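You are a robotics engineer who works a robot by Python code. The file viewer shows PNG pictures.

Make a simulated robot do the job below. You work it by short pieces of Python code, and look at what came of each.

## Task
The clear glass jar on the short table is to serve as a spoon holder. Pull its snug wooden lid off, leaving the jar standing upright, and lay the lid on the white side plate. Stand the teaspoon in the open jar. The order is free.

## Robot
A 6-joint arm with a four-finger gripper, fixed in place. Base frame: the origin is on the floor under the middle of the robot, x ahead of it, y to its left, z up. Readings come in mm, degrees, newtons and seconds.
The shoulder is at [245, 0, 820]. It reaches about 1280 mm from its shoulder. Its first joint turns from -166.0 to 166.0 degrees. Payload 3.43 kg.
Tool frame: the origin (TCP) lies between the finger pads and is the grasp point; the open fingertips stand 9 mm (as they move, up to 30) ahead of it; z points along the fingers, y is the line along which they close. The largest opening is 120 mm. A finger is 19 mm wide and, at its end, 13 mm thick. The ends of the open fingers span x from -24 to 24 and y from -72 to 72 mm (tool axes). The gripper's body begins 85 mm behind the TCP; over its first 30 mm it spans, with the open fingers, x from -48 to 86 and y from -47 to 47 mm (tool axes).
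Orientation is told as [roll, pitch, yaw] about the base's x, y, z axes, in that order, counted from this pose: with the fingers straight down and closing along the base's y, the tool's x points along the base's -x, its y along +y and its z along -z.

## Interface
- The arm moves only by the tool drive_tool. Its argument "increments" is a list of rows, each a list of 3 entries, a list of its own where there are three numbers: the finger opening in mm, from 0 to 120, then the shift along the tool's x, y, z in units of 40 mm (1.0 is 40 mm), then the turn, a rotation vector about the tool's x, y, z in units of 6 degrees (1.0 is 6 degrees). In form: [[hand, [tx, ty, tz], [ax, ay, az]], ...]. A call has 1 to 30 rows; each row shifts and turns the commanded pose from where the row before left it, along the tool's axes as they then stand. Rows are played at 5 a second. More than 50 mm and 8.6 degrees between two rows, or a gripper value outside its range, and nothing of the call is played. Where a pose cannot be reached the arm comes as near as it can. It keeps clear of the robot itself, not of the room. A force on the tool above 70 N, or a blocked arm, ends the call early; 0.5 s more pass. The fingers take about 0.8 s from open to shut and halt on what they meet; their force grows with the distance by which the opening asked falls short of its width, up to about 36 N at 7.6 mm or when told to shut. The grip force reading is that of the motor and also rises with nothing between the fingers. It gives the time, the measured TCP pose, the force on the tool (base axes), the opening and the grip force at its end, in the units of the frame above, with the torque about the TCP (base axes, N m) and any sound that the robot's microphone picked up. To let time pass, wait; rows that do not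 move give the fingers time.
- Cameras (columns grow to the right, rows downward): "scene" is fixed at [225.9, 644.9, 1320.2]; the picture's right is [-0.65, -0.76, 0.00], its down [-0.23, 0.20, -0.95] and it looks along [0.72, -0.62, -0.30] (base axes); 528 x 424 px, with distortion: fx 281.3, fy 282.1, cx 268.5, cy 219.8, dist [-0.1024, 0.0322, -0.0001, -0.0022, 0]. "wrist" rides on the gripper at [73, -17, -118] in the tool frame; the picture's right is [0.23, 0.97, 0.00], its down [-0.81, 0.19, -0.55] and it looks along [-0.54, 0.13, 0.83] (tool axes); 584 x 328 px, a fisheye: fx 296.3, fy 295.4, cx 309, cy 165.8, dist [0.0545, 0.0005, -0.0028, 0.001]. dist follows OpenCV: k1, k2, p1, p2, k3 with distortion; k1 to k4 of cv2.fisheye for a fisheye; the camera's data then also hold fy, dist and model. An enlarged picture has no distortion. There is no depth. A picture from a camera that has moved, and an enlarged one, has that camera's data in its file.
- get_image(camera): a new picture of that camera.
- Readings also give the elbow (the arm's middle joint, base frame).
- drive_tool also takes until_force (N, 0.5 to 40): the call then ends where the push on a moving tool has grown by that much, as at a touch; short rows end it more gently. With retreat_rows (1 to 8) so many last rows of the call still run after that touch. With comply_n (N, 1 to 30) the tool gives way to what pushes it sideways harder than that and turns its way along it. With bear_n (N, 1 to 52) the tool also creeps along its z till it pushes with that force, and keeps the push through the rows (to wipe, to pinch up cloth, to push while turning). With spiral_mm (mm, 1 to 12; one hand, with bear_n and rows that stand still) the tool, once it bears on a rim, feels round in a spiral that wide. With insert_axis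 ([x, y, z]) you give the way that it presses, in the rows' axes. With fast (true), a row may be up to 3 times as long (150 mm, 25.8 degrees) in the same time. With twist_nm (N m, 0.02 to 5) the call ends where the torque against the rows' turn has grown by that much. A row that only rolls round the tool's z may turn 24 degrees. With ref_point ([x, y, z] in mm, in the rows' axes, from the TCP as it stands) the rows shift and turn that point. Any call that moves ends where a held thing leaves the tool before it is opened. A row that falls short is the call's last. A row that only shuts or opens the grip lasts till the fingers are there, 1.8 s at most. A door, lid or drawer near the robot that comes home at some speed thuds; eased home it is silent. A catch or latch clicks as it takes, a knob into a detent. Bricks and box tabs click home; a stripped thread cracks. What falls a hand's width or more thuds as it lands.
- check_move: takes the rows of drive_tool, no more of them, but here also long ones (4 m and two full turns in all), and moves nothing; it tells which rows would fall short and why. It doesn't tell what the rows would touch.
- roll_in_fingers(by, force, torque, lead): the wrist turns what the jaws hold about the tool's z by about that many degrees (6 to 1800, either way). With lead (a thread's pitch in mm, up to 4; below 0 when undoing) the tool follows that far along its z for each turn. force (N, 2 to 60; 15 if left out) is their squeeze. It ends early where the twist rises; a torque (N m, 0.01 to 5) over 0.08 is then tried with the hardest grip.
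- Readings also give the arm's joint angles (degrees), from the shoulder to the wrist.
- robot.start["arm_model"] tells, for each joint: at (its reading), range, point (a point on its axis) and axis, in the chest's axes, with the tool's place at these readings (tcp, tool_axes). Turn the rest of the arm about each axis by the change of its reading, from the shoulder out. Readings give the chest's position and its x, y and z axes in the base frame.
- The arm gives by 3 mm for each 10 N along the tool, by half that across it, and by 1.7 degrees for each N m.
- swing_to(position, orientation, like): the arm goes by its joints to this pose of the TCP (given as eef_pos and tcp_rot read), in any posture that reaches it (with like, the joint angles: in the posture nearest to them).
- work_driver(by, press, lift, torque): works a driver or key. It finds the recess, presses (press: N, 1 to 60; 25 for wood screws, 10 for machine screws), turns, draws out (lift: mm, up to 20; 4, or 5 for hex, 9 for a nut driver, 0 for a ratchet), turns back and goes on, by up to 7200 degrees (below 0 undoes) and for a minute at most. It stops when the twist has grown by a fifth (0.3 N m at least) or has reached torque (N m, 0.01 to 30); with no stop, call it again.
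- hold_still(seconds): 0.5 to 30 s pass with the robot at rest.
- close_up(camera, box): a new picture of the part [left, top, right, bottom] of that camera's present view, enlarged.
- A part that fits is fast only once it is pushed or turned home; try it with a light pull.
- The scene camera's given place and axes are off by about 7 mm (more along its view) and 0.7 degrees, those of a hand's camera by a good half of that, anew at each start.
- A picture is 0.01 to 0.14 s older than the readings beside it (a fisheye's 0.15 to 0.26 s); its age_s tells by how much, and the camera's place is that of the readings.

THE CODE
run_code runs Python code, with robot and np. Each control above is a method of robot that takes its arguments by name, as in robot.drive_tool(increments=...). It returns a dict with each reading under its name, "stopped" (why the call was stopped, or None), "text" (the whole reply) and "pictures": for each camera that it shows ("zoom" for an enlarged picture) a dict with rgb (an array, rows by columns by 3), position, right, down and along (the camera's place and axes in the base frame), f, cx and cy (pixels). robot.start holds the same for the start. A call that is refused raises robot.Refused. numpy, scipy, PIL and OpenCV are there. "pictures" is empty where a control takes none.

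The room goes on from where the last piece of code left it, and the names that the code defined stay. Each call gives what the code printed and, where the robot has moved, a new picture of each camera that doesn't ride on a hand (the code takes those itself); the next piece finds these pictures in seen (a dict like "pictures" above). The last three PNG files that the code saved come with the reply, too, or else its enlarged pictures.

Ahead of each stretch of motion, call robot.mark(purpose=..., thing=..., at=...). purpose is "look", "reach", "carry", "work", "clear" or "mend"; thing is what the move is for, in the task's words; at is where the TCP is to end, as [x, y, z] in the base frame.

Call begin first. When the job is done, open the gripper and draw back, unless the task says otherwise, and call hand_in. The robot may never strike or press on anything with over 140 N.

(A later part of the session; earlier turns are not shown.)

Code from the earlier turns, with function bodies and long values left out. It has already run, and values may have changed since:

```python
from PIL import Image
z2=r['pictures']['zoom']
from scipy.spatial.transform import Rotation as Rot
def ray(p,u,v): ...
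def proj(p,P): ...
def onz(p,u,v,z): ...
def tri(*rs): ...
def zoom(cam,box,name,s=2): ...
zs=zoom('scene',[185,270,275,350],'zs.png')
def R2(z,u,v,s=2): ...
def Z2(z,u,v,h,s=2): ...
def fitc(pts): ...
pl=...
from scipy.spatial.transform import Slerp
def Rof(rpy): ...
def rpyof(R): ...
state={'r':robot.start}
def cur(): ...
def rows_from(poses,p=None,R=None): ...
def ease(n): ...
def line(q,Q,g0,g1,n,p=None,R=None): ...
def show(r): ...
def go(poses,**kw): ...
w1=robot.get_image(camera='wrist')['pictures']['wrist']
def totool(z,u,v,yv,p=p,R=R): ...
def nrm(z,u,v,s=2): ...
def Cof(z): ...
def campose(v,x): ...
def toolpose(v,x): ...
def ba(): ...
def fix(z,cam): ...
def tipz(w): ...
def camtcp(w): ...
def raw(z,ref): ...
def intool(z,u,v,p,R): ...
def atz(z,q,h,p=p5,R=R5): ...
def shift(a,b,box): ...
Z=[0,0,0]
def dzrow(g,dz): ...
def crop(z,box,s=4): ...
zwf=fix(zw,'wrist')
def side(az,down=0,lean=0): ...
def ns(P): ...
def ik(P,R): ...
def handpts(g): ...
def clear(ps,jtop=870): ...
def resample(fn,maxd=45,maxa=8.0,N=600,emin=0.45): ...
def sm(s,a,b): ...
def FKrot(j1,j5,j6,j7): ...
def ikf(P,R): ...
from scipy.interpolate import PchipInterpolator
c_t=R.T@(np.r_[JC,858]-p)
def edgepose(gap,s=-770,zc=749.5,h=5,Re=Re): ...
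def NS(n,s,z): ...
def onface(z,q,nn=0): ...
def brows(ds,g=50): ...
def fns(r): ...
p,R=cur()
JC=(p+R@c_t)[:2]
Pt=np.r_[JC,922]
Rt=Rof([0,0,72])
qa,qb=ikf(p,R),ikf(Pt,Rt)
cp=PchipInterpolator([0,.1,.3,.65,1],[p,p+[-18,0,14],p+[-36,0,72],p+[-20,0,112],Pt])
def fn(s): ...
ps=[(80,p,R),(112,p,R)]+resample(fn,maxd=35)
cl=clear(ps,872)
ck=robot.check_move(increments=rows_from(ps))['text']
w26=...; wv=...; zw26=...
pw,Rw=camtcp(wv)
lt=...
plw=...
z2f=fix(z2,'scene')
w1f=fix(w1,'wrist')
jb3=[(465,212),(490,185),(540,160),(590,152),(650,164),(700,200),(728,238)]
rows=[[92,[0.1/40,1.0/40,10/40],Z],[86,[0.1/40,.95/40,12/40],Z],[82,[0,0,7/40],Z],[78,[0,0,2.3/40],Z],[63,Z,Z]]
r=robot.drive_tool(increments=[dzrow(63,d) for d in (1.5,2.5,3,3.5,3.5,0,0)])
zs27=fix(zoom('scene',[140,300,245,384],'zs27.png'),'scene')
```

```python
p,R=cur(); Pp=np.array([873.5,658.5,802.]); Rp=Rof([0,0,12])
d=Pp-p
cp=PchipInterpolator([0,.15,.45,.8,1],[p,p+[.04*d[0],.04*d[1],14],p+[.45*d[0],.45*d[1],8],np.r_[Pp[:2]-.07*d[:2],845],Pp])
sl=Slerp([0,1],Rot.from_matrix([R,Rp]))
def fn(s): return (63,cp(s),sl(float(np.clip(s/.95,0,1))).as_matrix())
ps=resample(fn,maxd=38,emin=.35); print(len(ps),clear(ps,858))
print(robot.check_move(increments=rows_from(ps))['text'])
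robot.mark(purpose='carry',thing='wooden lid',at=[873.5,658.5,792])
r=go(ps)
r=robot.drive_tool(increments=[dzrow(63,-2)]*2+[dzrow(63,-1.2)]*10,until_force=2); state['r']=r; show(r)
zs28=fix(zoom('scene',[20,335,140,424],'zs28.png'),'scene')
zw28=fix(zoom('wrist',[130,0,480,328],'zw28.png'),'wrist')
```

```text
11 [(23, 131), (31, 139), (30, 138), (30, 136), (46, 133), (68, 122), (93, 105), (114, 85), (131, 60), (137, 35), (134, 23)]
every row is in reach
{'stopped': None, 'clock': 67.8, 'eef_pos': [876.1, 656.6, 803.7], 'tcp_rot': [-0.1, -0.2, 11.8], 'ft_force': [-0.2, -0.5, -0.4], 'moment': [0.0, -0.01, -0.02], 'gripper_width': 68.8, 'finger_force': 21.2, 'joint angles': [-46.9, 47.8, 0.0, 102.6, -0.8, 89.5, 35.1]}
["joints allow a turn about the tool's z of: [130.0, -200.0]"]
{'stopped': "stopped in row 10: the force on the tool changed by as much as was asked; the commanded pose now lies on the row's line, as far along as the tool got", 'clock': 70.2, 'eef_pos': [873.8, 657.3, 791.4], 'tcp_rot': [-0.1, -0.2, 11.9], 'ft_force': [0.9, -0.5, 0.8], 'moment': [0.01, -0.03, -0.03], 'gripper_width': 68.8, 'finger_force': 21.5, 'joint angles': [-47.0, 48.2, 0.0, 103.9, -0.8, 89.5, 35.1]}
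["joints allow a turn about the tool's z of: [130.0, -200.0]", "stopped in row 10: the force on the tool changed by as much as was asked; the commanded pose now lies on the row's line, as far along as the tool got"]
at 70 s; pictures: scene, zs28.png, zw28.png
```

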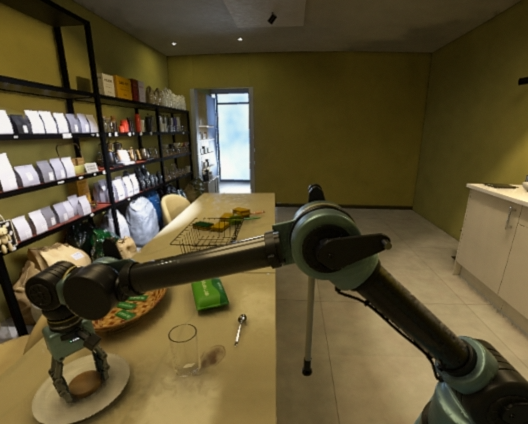

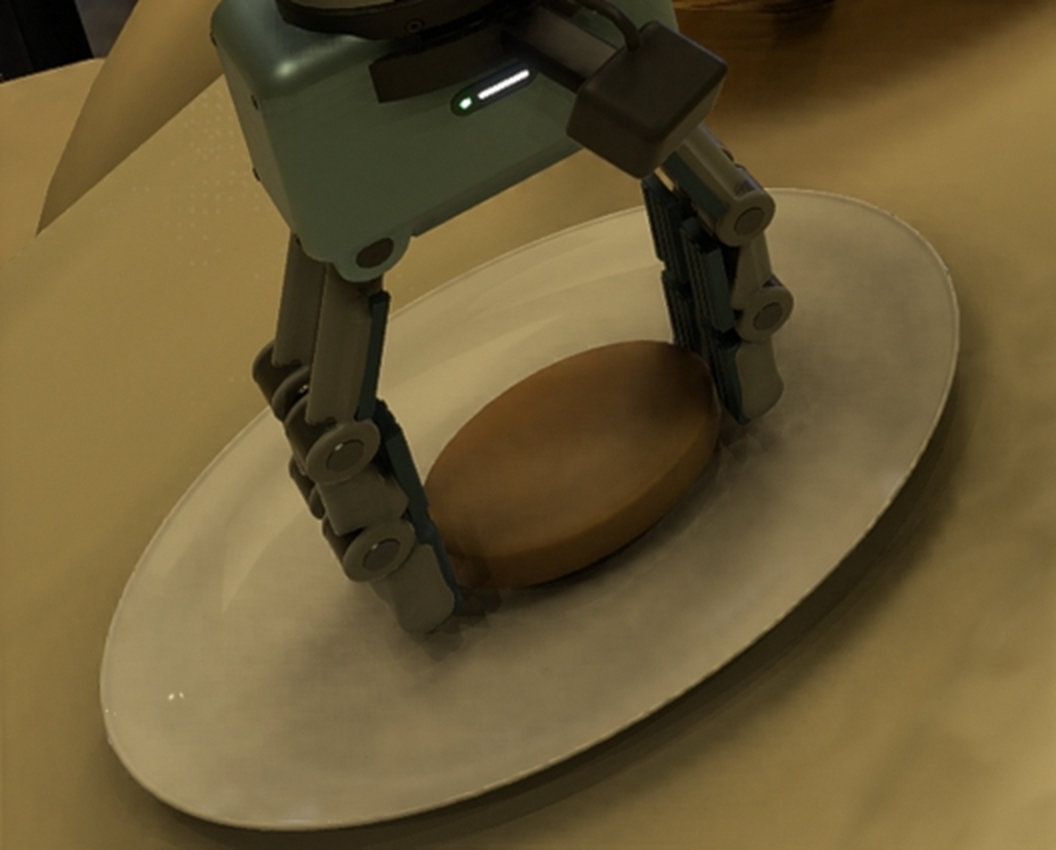

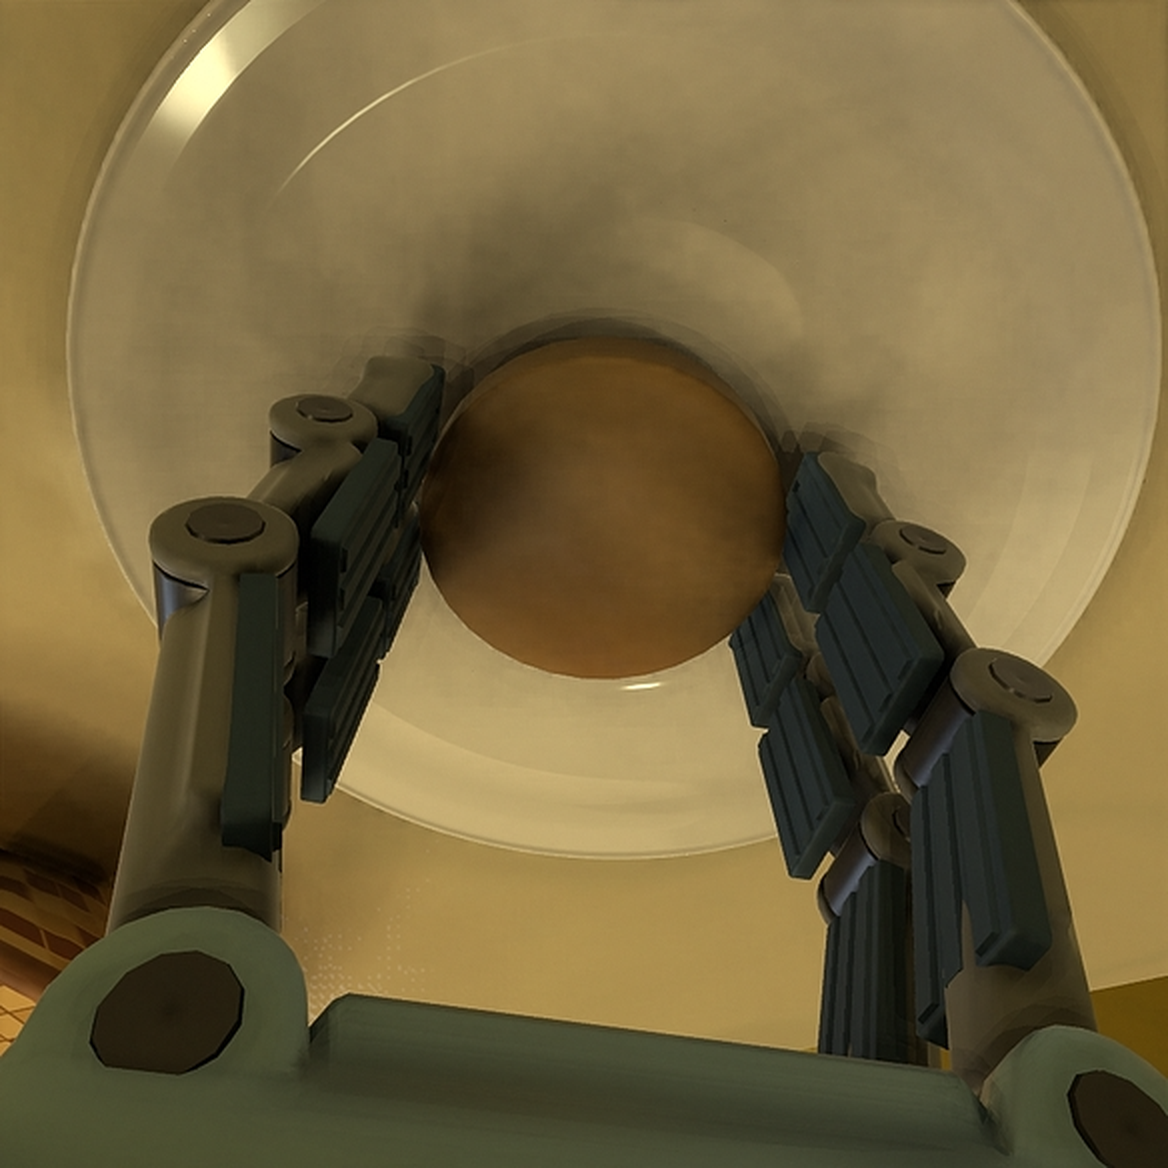

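```python
JC=np.array([787.,439.5])
p,R=cur(); H0=np.array([770.4,299.1]); sd=np.array([np.cos(np.radians(-45.1)),np.sin(np.radians(-45.1))])
Ps=np.r_[H0+9*sd,822]; Rs=Rof([0,0,-45.1])
cp=PchipInterpolator([0,.1,.3,.5,.68,.88,1],[p,p+[0,-2,40],[855,570,905],[825,450,925],[795,355,905],np.r_[Ps[:2]+[1,5],858],Ps])
sl=Slerp([0,1],Rot.from_matrix([R,Rs]))
def fn(s): return (86-50*sm(s,.2,.8),cp(s),sl(float(sm(s,.08,.9))).as_matrix())
ps=[(86,p,R)]+resample(fn,maxd=42,emin=.35); print(len(ps),clear(ps,858))
print(robot.check_move(increments=rows_from(ps))['text'])
robot.mark(purpose='clear',thing='wooden lid',at=list(p+[0,0,40]))
robot.mark(purpose='reach',thing='teaspoon',at=list(np.r_[Ps[:2],780]))
r=go(ps)
wv=robot.get_image(camera='wrist')['pictures']['wrist']; print(camtcp(wv)[0],rpyof(camtcp(wv)[1]))
zw29=fix(zoom('wrist',[200,70,420,290],'zw29.png'),'wrist')
zs29=fix(zoom('scene',[200,290,288,361],'zs29.png'),'scene')
```

```text
15 [(129, 17), (131, 31), (125, 69), (102, 98), (76, 120), (48, 133), (33, 140), (37, 145), (37, 145), (32, 140), (22, 130), (28, 115), (54, 91), (64, 55), (65, 41)]
every row is in reach
{'stopped': None, 'clock': 74.1, 'eef_pos': [776.6, 292.5, 818.9], 'tcp_rot': [0.4, -0.3, -45.2], 'ft_force': [-0.1, -1.4, -0.2], 'moment': [-0.05, 0.03, 0.0], 'gripper_width': 35.7, 'finger_force': 0.1, 'joint angles': [-29.5, 13.4, 0.0, 121.5, -0.4, 88.9, 74.7]}
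["joints allow a turn about the tool's z of: [90.0, -240.0]"]
[776.65 293.37 819.47] [  0.33  -0.13 -45.15]
at 74 s; pictures: scene, zw29.png, zs29.png
```

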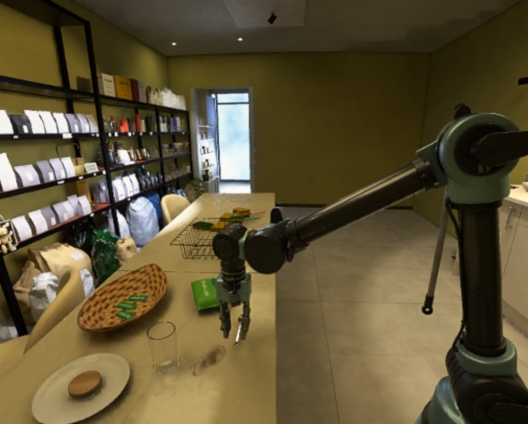

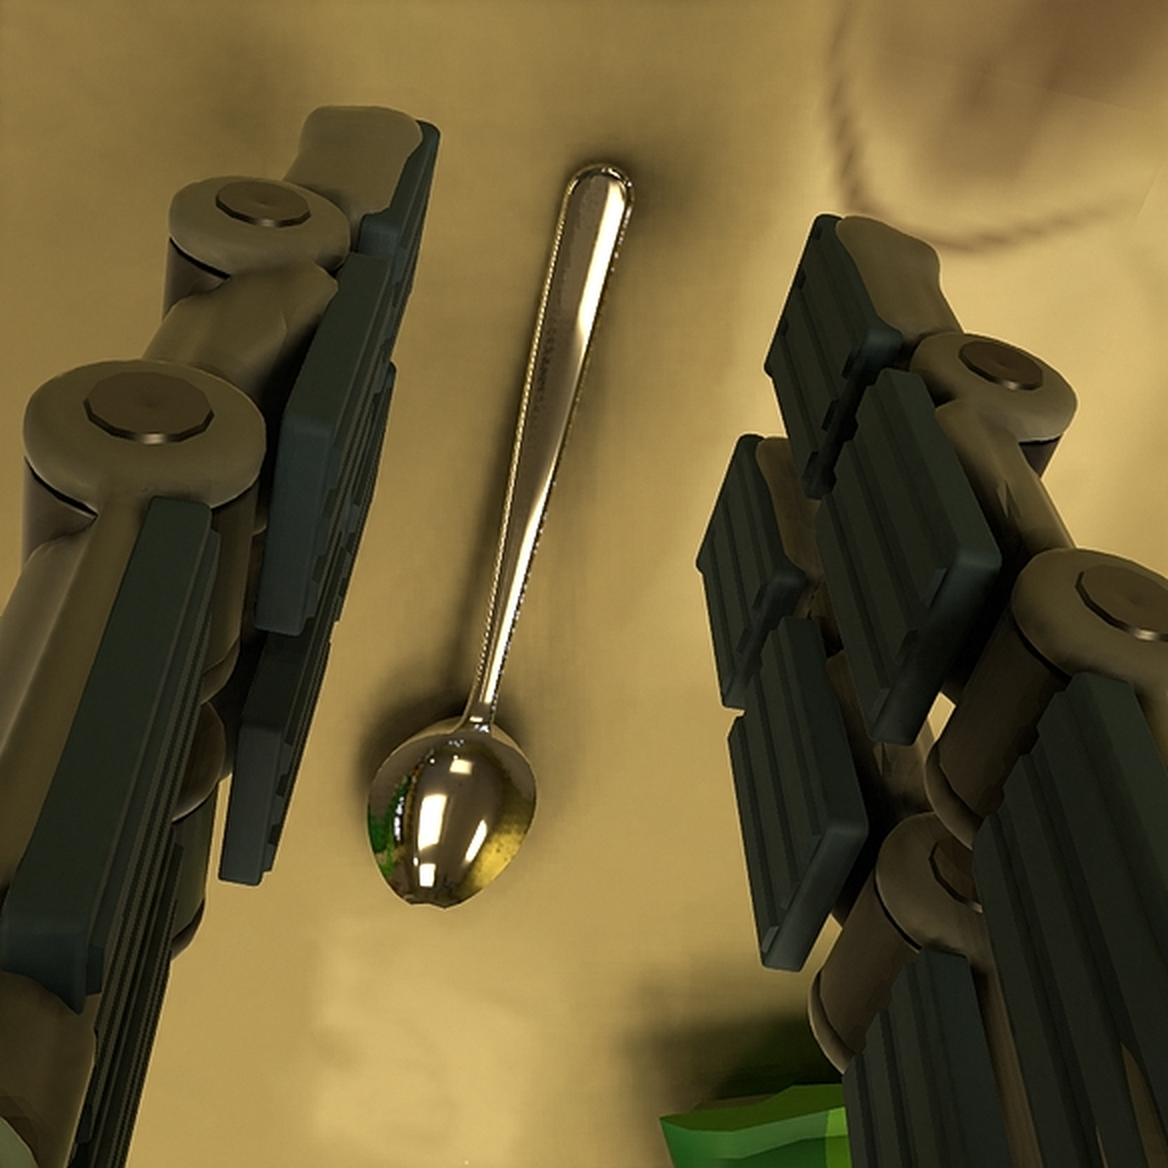

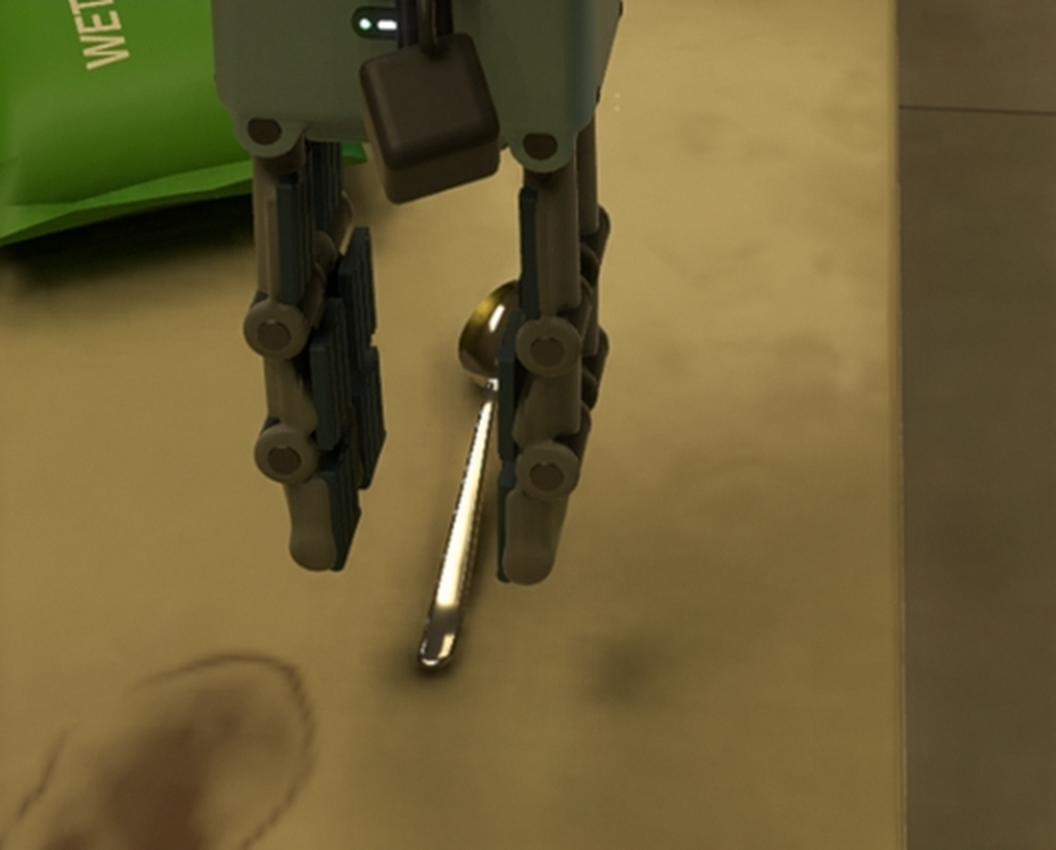

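```python
zj2=fix(zoom('scene',[120,312,208,383],'zj2.png'),'scene')
zo=fix(zoom('scene',[0,230,264,424],'zo.png'),'scene')
Image.fromarray(wv['rgb']).resize((1168,656),Image.LANCZOS).save('w29.png'); w29=fix(wv,'wrist')
pw,Rw=camtcp(wv)
for nme,a,b,c in [('end',(604,163),(589,806),(675,325)),('neck',(480,722),(645,552),(452,438)),('tip',(428,908),(677,458),(338,473))]:
    P,e=tri(R2(zw29,*a),R2(fix(zs,'scene'),*b),R2(zwf,*c)); print(nme,P,e,Rw.T@(P-pw))
print(state['r']['text'])
```

```text
end [771.45 299.78 748.19] [0.8, 0.8, 0.1] [ 8.37  0.43 71.27]
neck [837.86 235.19 757.99] [1.0, 1.0, 0.2] [-84.28   2.01  61.69]
tip [871.18 200.26 755.51] [1.8, 1.3, 1.2] [-132.54    0.98   64.27]
clock: 74.1
eef_pos: [776.6, 292.5, 818.9]
tcp_rot: [0.4, -0.3, -45.2]
ft_force: [-0.1, -1.4, -0.2]
moment: [-0.05, 0.03, 0.0]
gripper_width: 35.7
finger_force: 0.1
joint angles: [-29.5, 13.4, 0.0, 121.5, -0.4, 88.9, 74.7]
elbow: [348.2, 59.0, 1304.4]
joints allow a turn about the tool's z of: [90.0, -240.0]
chest position: [255.9, 0.0, 816.8]
chest axes: [[0.9999, 0.0, -0.0133], [0.0, 1.0, 0.0], [0.0133, 0.0, 0.9999]]
at 74 s; pictures: zj2.png, zo.png, w29.png
```

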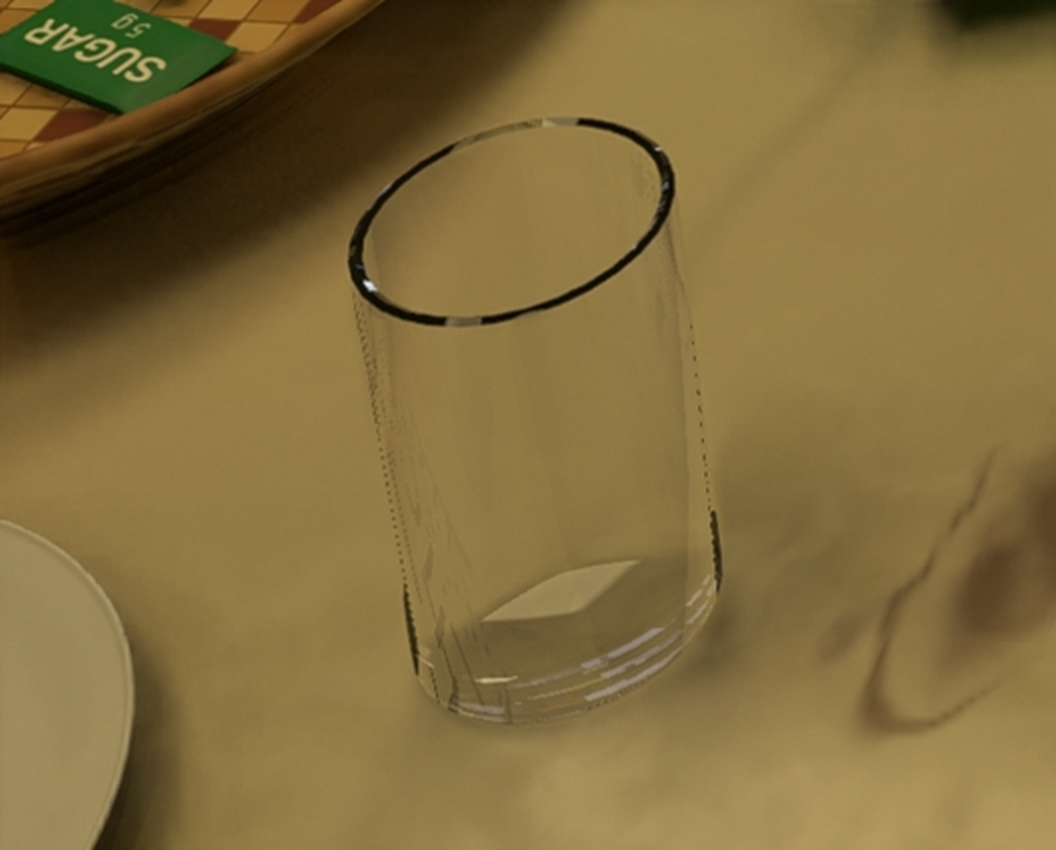

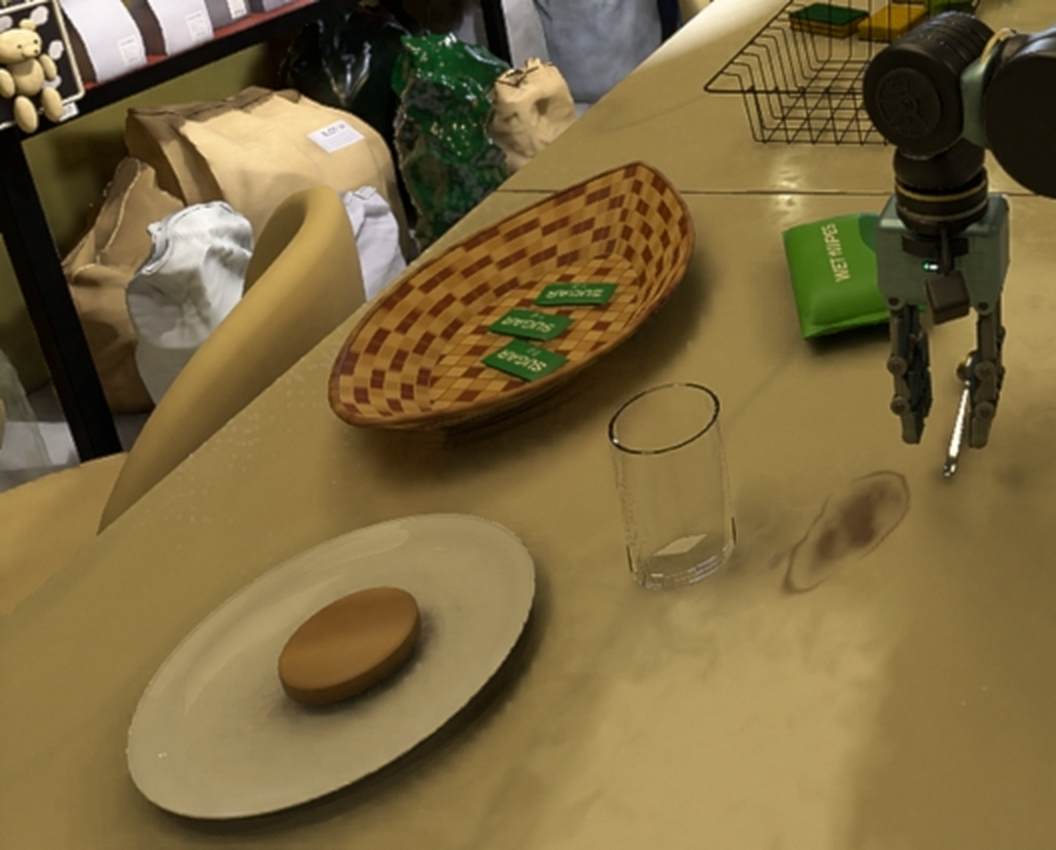

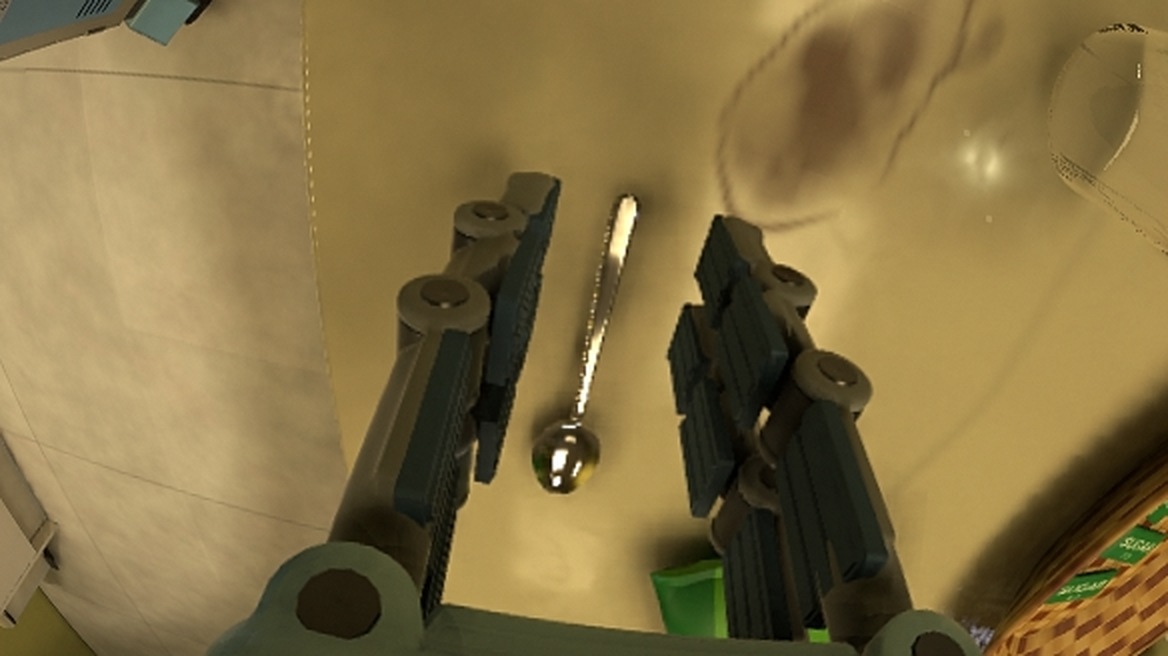

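```python
rim=[(349,262),(362,220),(400,178),(455,143),(520,122),(580,118),(635,127),(668,155),(675,190),(655,238),(610,277),(545,308),(470,326),(410,321),(365,298)]
bot2=[(418,685),(450,712),(510,724),(580,712),(650,680),(700,635),(720,595)]
for h in (856,858,860): print(h,fitc([Z2(zj2,*q,h) for q in rim]))
print('foot',fitc([Z2(zj2,*q,752) for q in bot2]))
print('wrist foot',fitc([Z2(w29,*q,753) for q in [(1056,160),(1049,120),(1056,80),(1078,45),(1110,26)]]))
rim0=[(307,350),(318,385),(350,408),(400,419),(460,412),(520,388),(565,350),(583,305)]
print('earlier rim',fitc([Z2(zs27,*q,858) for q in rim0]))
# handle profile: intersect side view (w0) with the spoon's vertical plane
E0=np.array([771.45,299.78,0]); T0=np.array([871.18,200.26,0]); u=(T0-E0)/np.linalg.norm(T0-E0); v=np.array([-u[1],u[0],0])
for q in [(675,325),(655,328),(630,340),(600,357),(570,374),(540,393),(500,417),(470,432),(452,438)]:
    o,d=R2(zwf,*q); P=o+d*((E0-o)@v)/(d@v); print(round((P-E0)@u,1),round(P[2],1))
for a,b,h in [((566,190),(634,200),750),((553,240),(622,252),751),((540,310),(600,322),754),((522,400),(575,410),757),((505,500),(552,508),759),((490,600),(525,605),759)]:
    A,B=Z2(zw29,*a,h),Z2(zw29,*b,h); M=(A+B)/2; print('at',round((M-E0)@u,1),'width',round(abs((A-B)@v),1),'tool',(Rw.T@(M-pw)).round(1))
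```

```text
856 (array([831.9, 474.6,  33.9]), np.float64(0.7))
858 (array([829.3, 475.3,  33.8]), np.float64(0.7))
860 (array([826.7, 476. ,  33.6]), np.float64(0.7))
foot (array([829.3, 475.3,  35.3]), np.float64(0.4))
wrist foot (array([826.4, 473.6,  31.1]), np.float64(0.3))
earlier rim (array([787.8, 437.6,  33.8]), np.float64(0.2))
0.0 748.3
7.2 746.0
17.3 746.9
29.7 749.1
42.2 751.4
55.0 754.5
72.0 758.1
84.6 759.5
92.0 759.0
at 3.7 width 9.2 tool [ 4.7  1.5 69.5]
at 10.8 width 9.6 tool [-2.4  1.5 68.5]
at 20.1 width 8.5 tool [-11.8   1.3  65.5]
at 32.9 width 7.6 tool [-24.5   1.1  62.5]
at 48.6 width 7.0 tool [-40.3   1.6  60.6]
at 67.0 width 5.4 tool [-58.7   2.3  60.6]
at 74 s; pictures: none, as the robot has not moved
```

```python
JC=np.array([829.0,475.0])
robot.mark(purpose='reach',thing='teaspoon',at=[779.3,292.5,779])
rows=[[28,[-1.3/40,.7/40,13/40],Z],[19,[-1.3/40,.7/40,15/40],Z],[19,[0,0,7/40],Z]]
r=robot.drive_tool(increments=rows); state['r']=r; show(r)
r=robot.drive_tool(increments=[dzrow(19,-1.1)]*10,until_force=3); state['r']=r; show(r)
zw30=fix(zoom('wrist',[240,90,380,230],'zw30.png'),'wrist')
zs30=fix(zoom('scene',[215,318,265,358],'zs30.png'),'scene')
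```

```text
{'stopped': None, 'clock': 75.1, 'eef_pos': [779.7, 293.2, 784.0], 'tcp_rot': [0.2, 0.0, -45.2], 'ft_force': [0.5, 0.2, 0.4], 'moment': [0.02, 0.0, -0.01], 'gripper_width': 18.8, 'finger_force': 0.1, 'joint angles': [-29.4, 16.2, 0.0, 126.0, -0.3, 89.0, 74.6]}
["joints allow a turn about the tool's z of: [90.0, -240.0]"]
{'stopped': "stopped in row 8: the force on the tool changed by as much as was asked; the commanded pose now lies on the row's line, as far along as the tool got", 'clock': 77.3, 'eef_pos': [779.1, 292.8, 779.1], 'tcp_rot': [0.2, 0.1, -45.2], 'ft_force': [1.1, 0.0, 1.1], 'moment': [-0.01, 0.01, 0.0], 'gripper_width': 18.4, 'finger_force': 0.0, 'joint angles': [-29.3, 16.4, 0.0, 126.9, -0.3, 89.0, 74.5]}
["joints allow a turn about the tool's z of: [90.0, -240.0]", "stopped in row 8: the force on the tool changed by as much as was asked; the commanded pose now lies on the row's line, as far along as the tool got"]
at 77 s; pictures: scene, zw30.png, zs30.png
```

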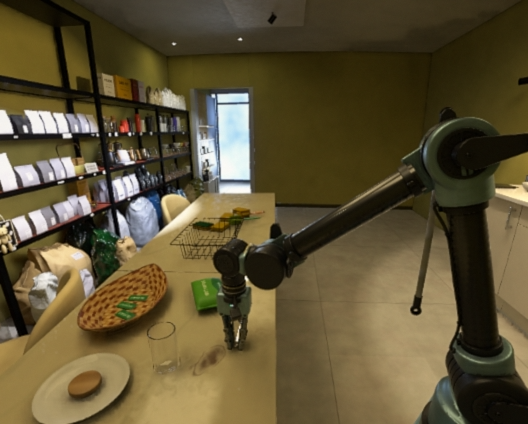

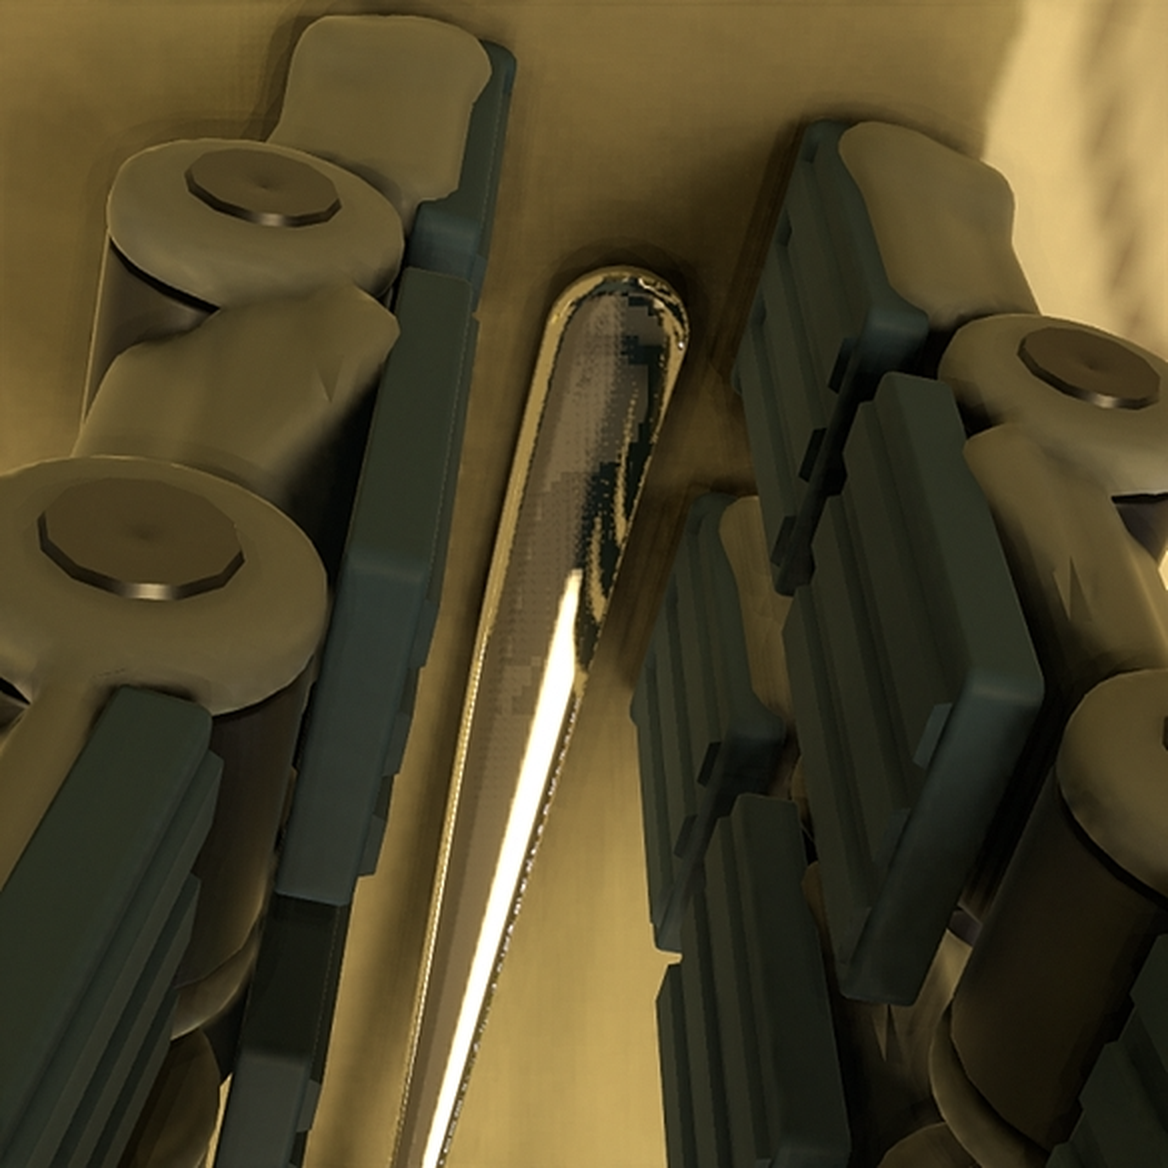

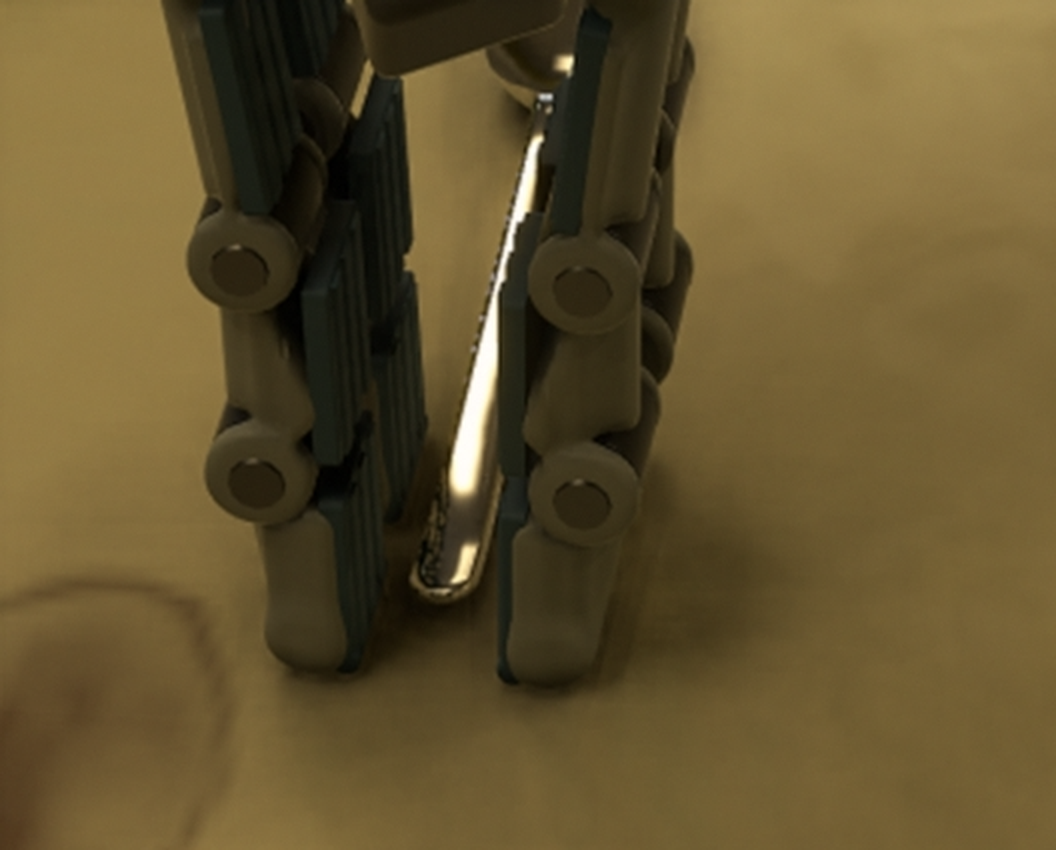

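```python
robot.mark(purpose='reach',thing='teaspoon',at=[779.1,292.8,778.2])
r=robot.drive_tool(increments=[dzrow(13,-1.0),dzrow(0,0),dzrow(0,0)]); state['r']=r; show(r)
if r['gripper_width']>4:
    robot.mark(purpose='carry',thing='teaspoon',at=[779,293,815])
    r=robot.drive_tool(increments=[dzrow(0,d) for d in (4,10,14,10)]); state['r']=r; show(r)
wv=robot.get_image(camera='wrist')['pictures']['wrist']
zw31=fix(zoom('wrist',[200,90,420,328],'zw31.png'),'wrist')
zs31=fix(zoom('scene',[200,285,288,356],'zs31.png'),'scene')
```

```text
{'stopped': None, 'clock': 78.2, 'eef_pos': [779.4, 293.0, 779.0], 'tcp_rot': [0.1, 0.1, -45.2], 'ft_force': [0.3, -1.4, 2.6], 'moment': [-0.01, 0.01, 0.03], 'gripper_width': 8.7, 'finger_force': 36.0, 'joint angles': [-29.3, 16.5, 0.0, 126.9, -0.3, 89.1, 74.5]}
['mean force: [0.38, -0.61, 3.39]', "joints allow a turn about the tool's z of: [90.0, -240.0]"]
{'stopped': None, 'clock': 79.5, 'eef_pos': [776.9, 291.0, 814.7], 'tcp_rot': [0.2, 0.1, -45.0], 'ft_force': [0.4, -0.2, -0.7], 'moment': [0.02, -0.01, 0.02], 'gripper_width': 8.7, 'finger_force': 36.1, 'joint angles': [-29.3, 14.0, 0.0, 122.2, -0.3, 89.1, 74.4]}
["joints allow a turn about the tool's z of: [90.0, -240.0]"]
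at 79 s; pictures: scene, zw31.png, zs31.png
```

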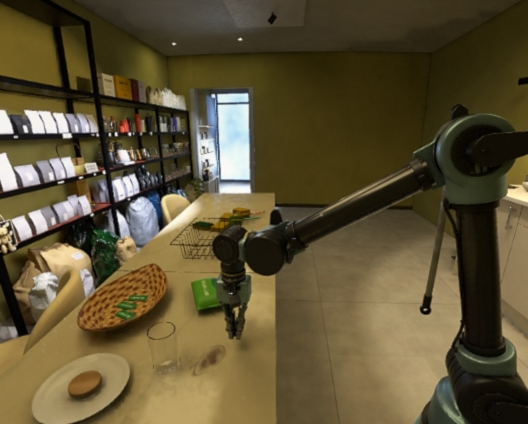

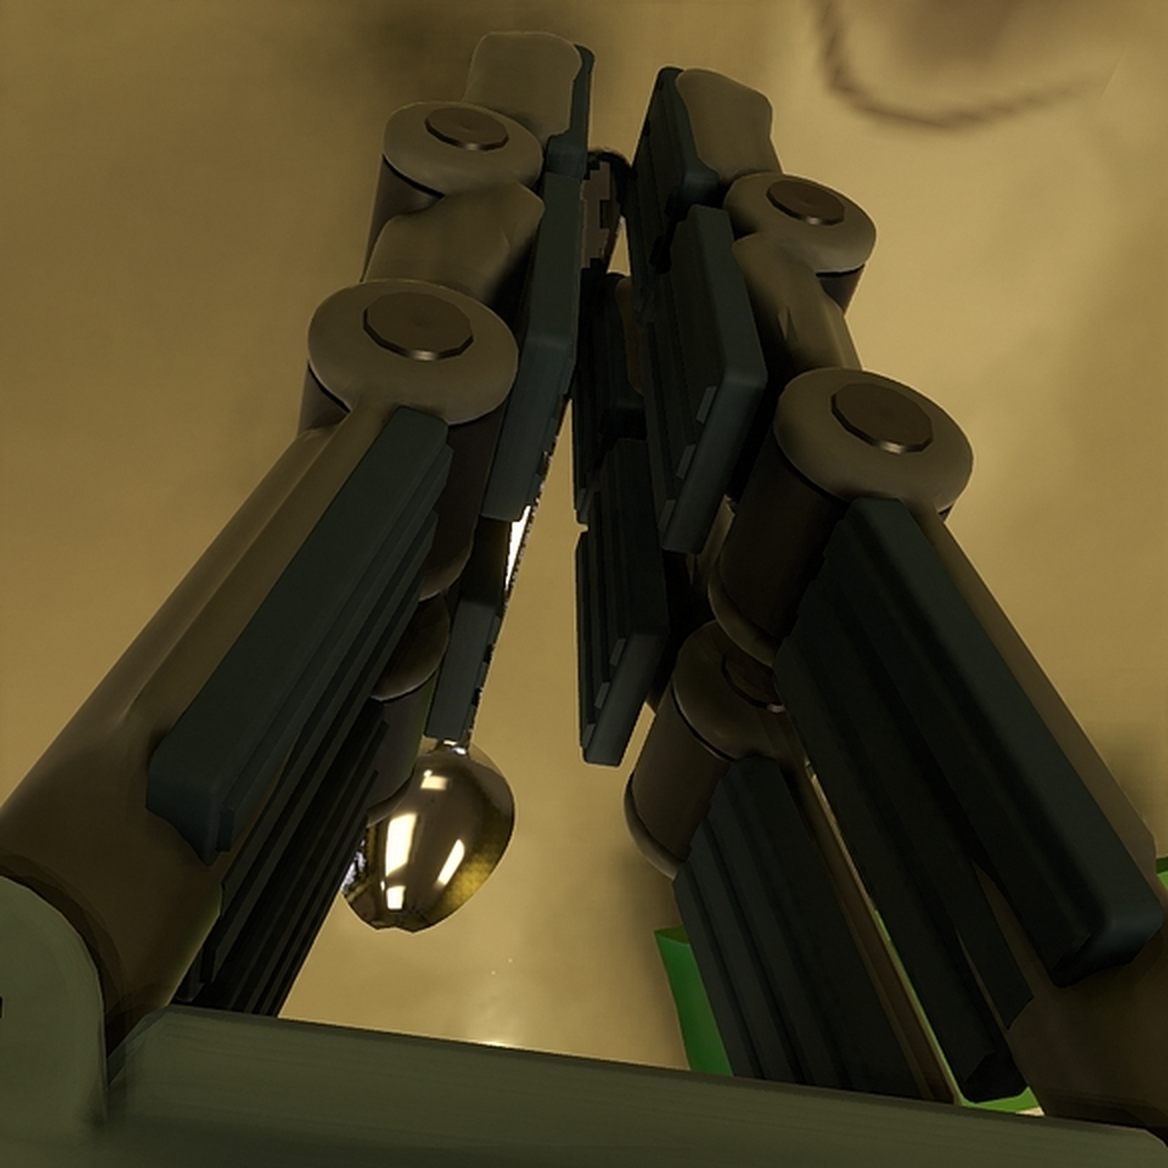

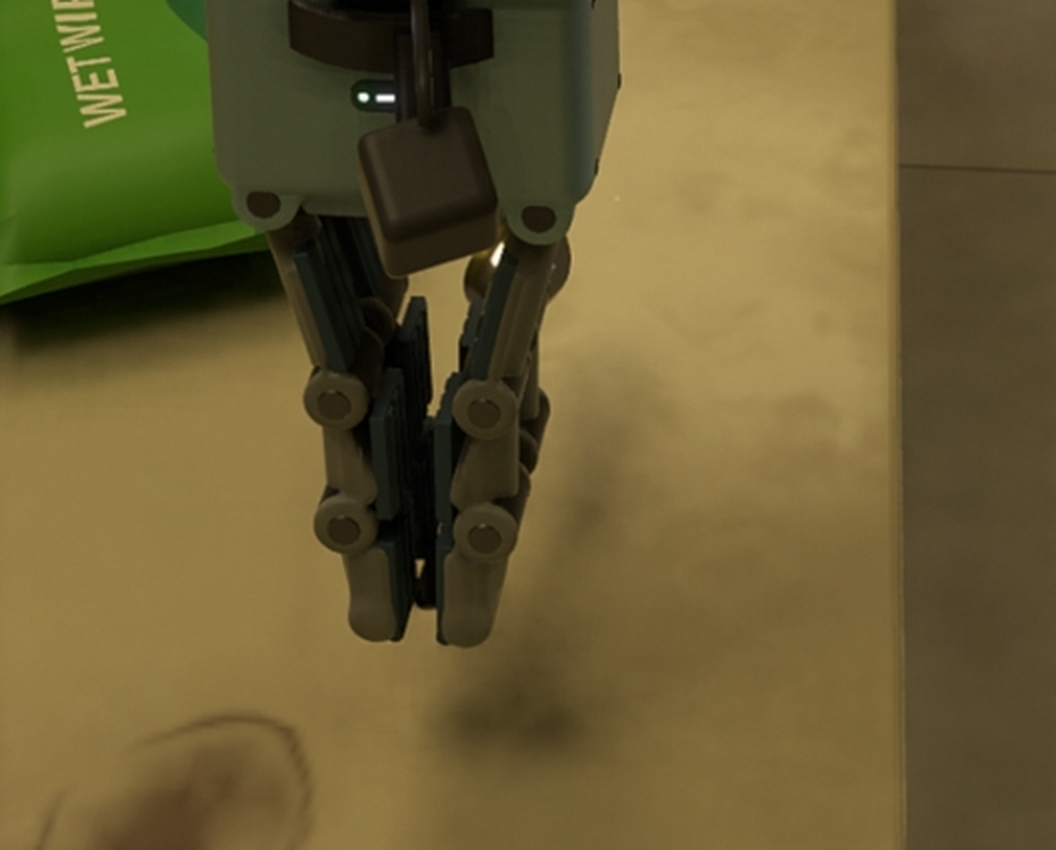

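```python
pw,Rw=camtcp(wv); o,d=intool(zw31,400,932,pw,Rw); tip_t=o+d*(-130-o[0])/d[0]; print('tip in tool',tip_t)
Rf=side(110,12); hz=np.array([np.cos(np.radians(110)),np.sin(np.radians(110)),0])
tipF=np.r_[JC,757]-17*hz; Pf=tipF-Rf@tip_t; Ppre=Pf+126*Rf[:,0]; print(Pf,Ppre,ik(Pf,Rf),ik(Ppre,Rf))
p,R=cur(); sl=Slerp([0,1],Rot.from_matrix([R,Rf]))
cp=PchipInterpolator([0,.25,.6,.85,1],[p,p+[6,18,80],p+[24,85,190],Ppre+[-6,-28,10],Ppre])
def fn(s): return (0,cp(s),sl(float(np.clip((s-.04)/.9,0,1))).as_matrix())
ps=resample(fn,maxd=35,maxa=7,emin=.4); print(len(ps))
for g,q,Q in ps:
    t=q+Q@tip_t; print(q.round(),'tip',t.round(),'d jar',round(np.linalg.norm(t[:2]-JC)))
ck=robot.check_move(increments=rows_from(ps))['text']; print(ck, clear(ps,858))
```

```text
tip in tool [-130.     -0.82   15.12]
[831.4 470.8 887.3] [ 822.44  495.42 1010.55] [-20.  34. 132.  78.  90.  90.] [-22.  26. 118.  78.  88.  91.]
14
[778. 292. 828.] tip [869. 200. 812.] d jar 278
[779. 297. 852.] tip [866. 204. 822.] d jar 274
[781. 303. 876.] tip [863. 211. 832.] d jar 266
[783. 311. 899.] tip [860. 221. 842.] d jar 256
[786. 321. 926.] tip [856. 235. 856.] d jar 242
[790. 334. 955.] tip [853. 253. 873.] d jar 223
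[794. 349. 981.] tip [849. 275. 887.] d jar 201
[799. 367. 999.] tip [845. 301. 896.] d jar 175
[ 803.  387. 1008.] tip [841. 330. 897.] d jar 145
[ 808.  416. 1015.] tip [838. 369. 896.] d jar 106
[ 813.  447. 1019.] tip [834. 411. 895.] d jar 64
[ 817.  470. 1020.] tip [829. 445. 893.] d jar 30
[ 820.  485. 1017.] tip [824. 473. 887.] d jar 5
[ 822.  495. 1011.] tip [826. 484. 880.] d jar 9
every row is in reach [(107, 49), (118, 70), (115, 92), (108, 114), (108, 139), (116, 167), (121, 192), (123, 211), (121, 220), (122, 228), (126, 234), (129, 237), (128, 236), (123, 230)]
at 79 s; pictures: scene
```

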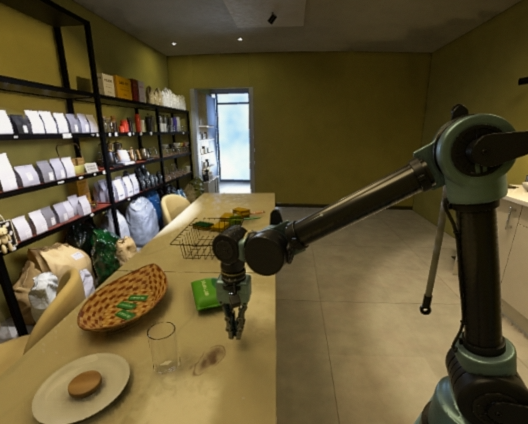

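```python
robot.mark(purpose='carry',thing='teaspoon',at=list(Pf))
r=go(ps)
wv=robot.get_image(camera='wrist')['pictures']['wrist']; print(camtcp(wv)[0])
zw32=fix(zoom('wrist',[170,90,420,328],'zw32.png'),'wrist')
zs32=fix(zoom('scene',[95,250,255,385],'zs32.png'),'scene')
```

```text
{'stopped': None, 'clock': 82.7, 'eef_pos': [825.2, 496.9, 1013.0], 'tcp_rot': [-1.5, 77.9, -71.4], 'ft_force': [0.3, 0.7, -1.2], 'moment': [0.01, 0.01, 0.0], 'gripper_width': 8.7, 'finger_force': 35.9, 'joint angles': [-22.9, 24.6, 0.0, 116.7, 77.7, 87.0, 90.2]}
["joints allow a turn about the tool's z of: [80.0, -260.0]"]
[ 825.19  497.21 1011.06]
at 83 s; pictures: scene, zw32.png, zs32.png
```

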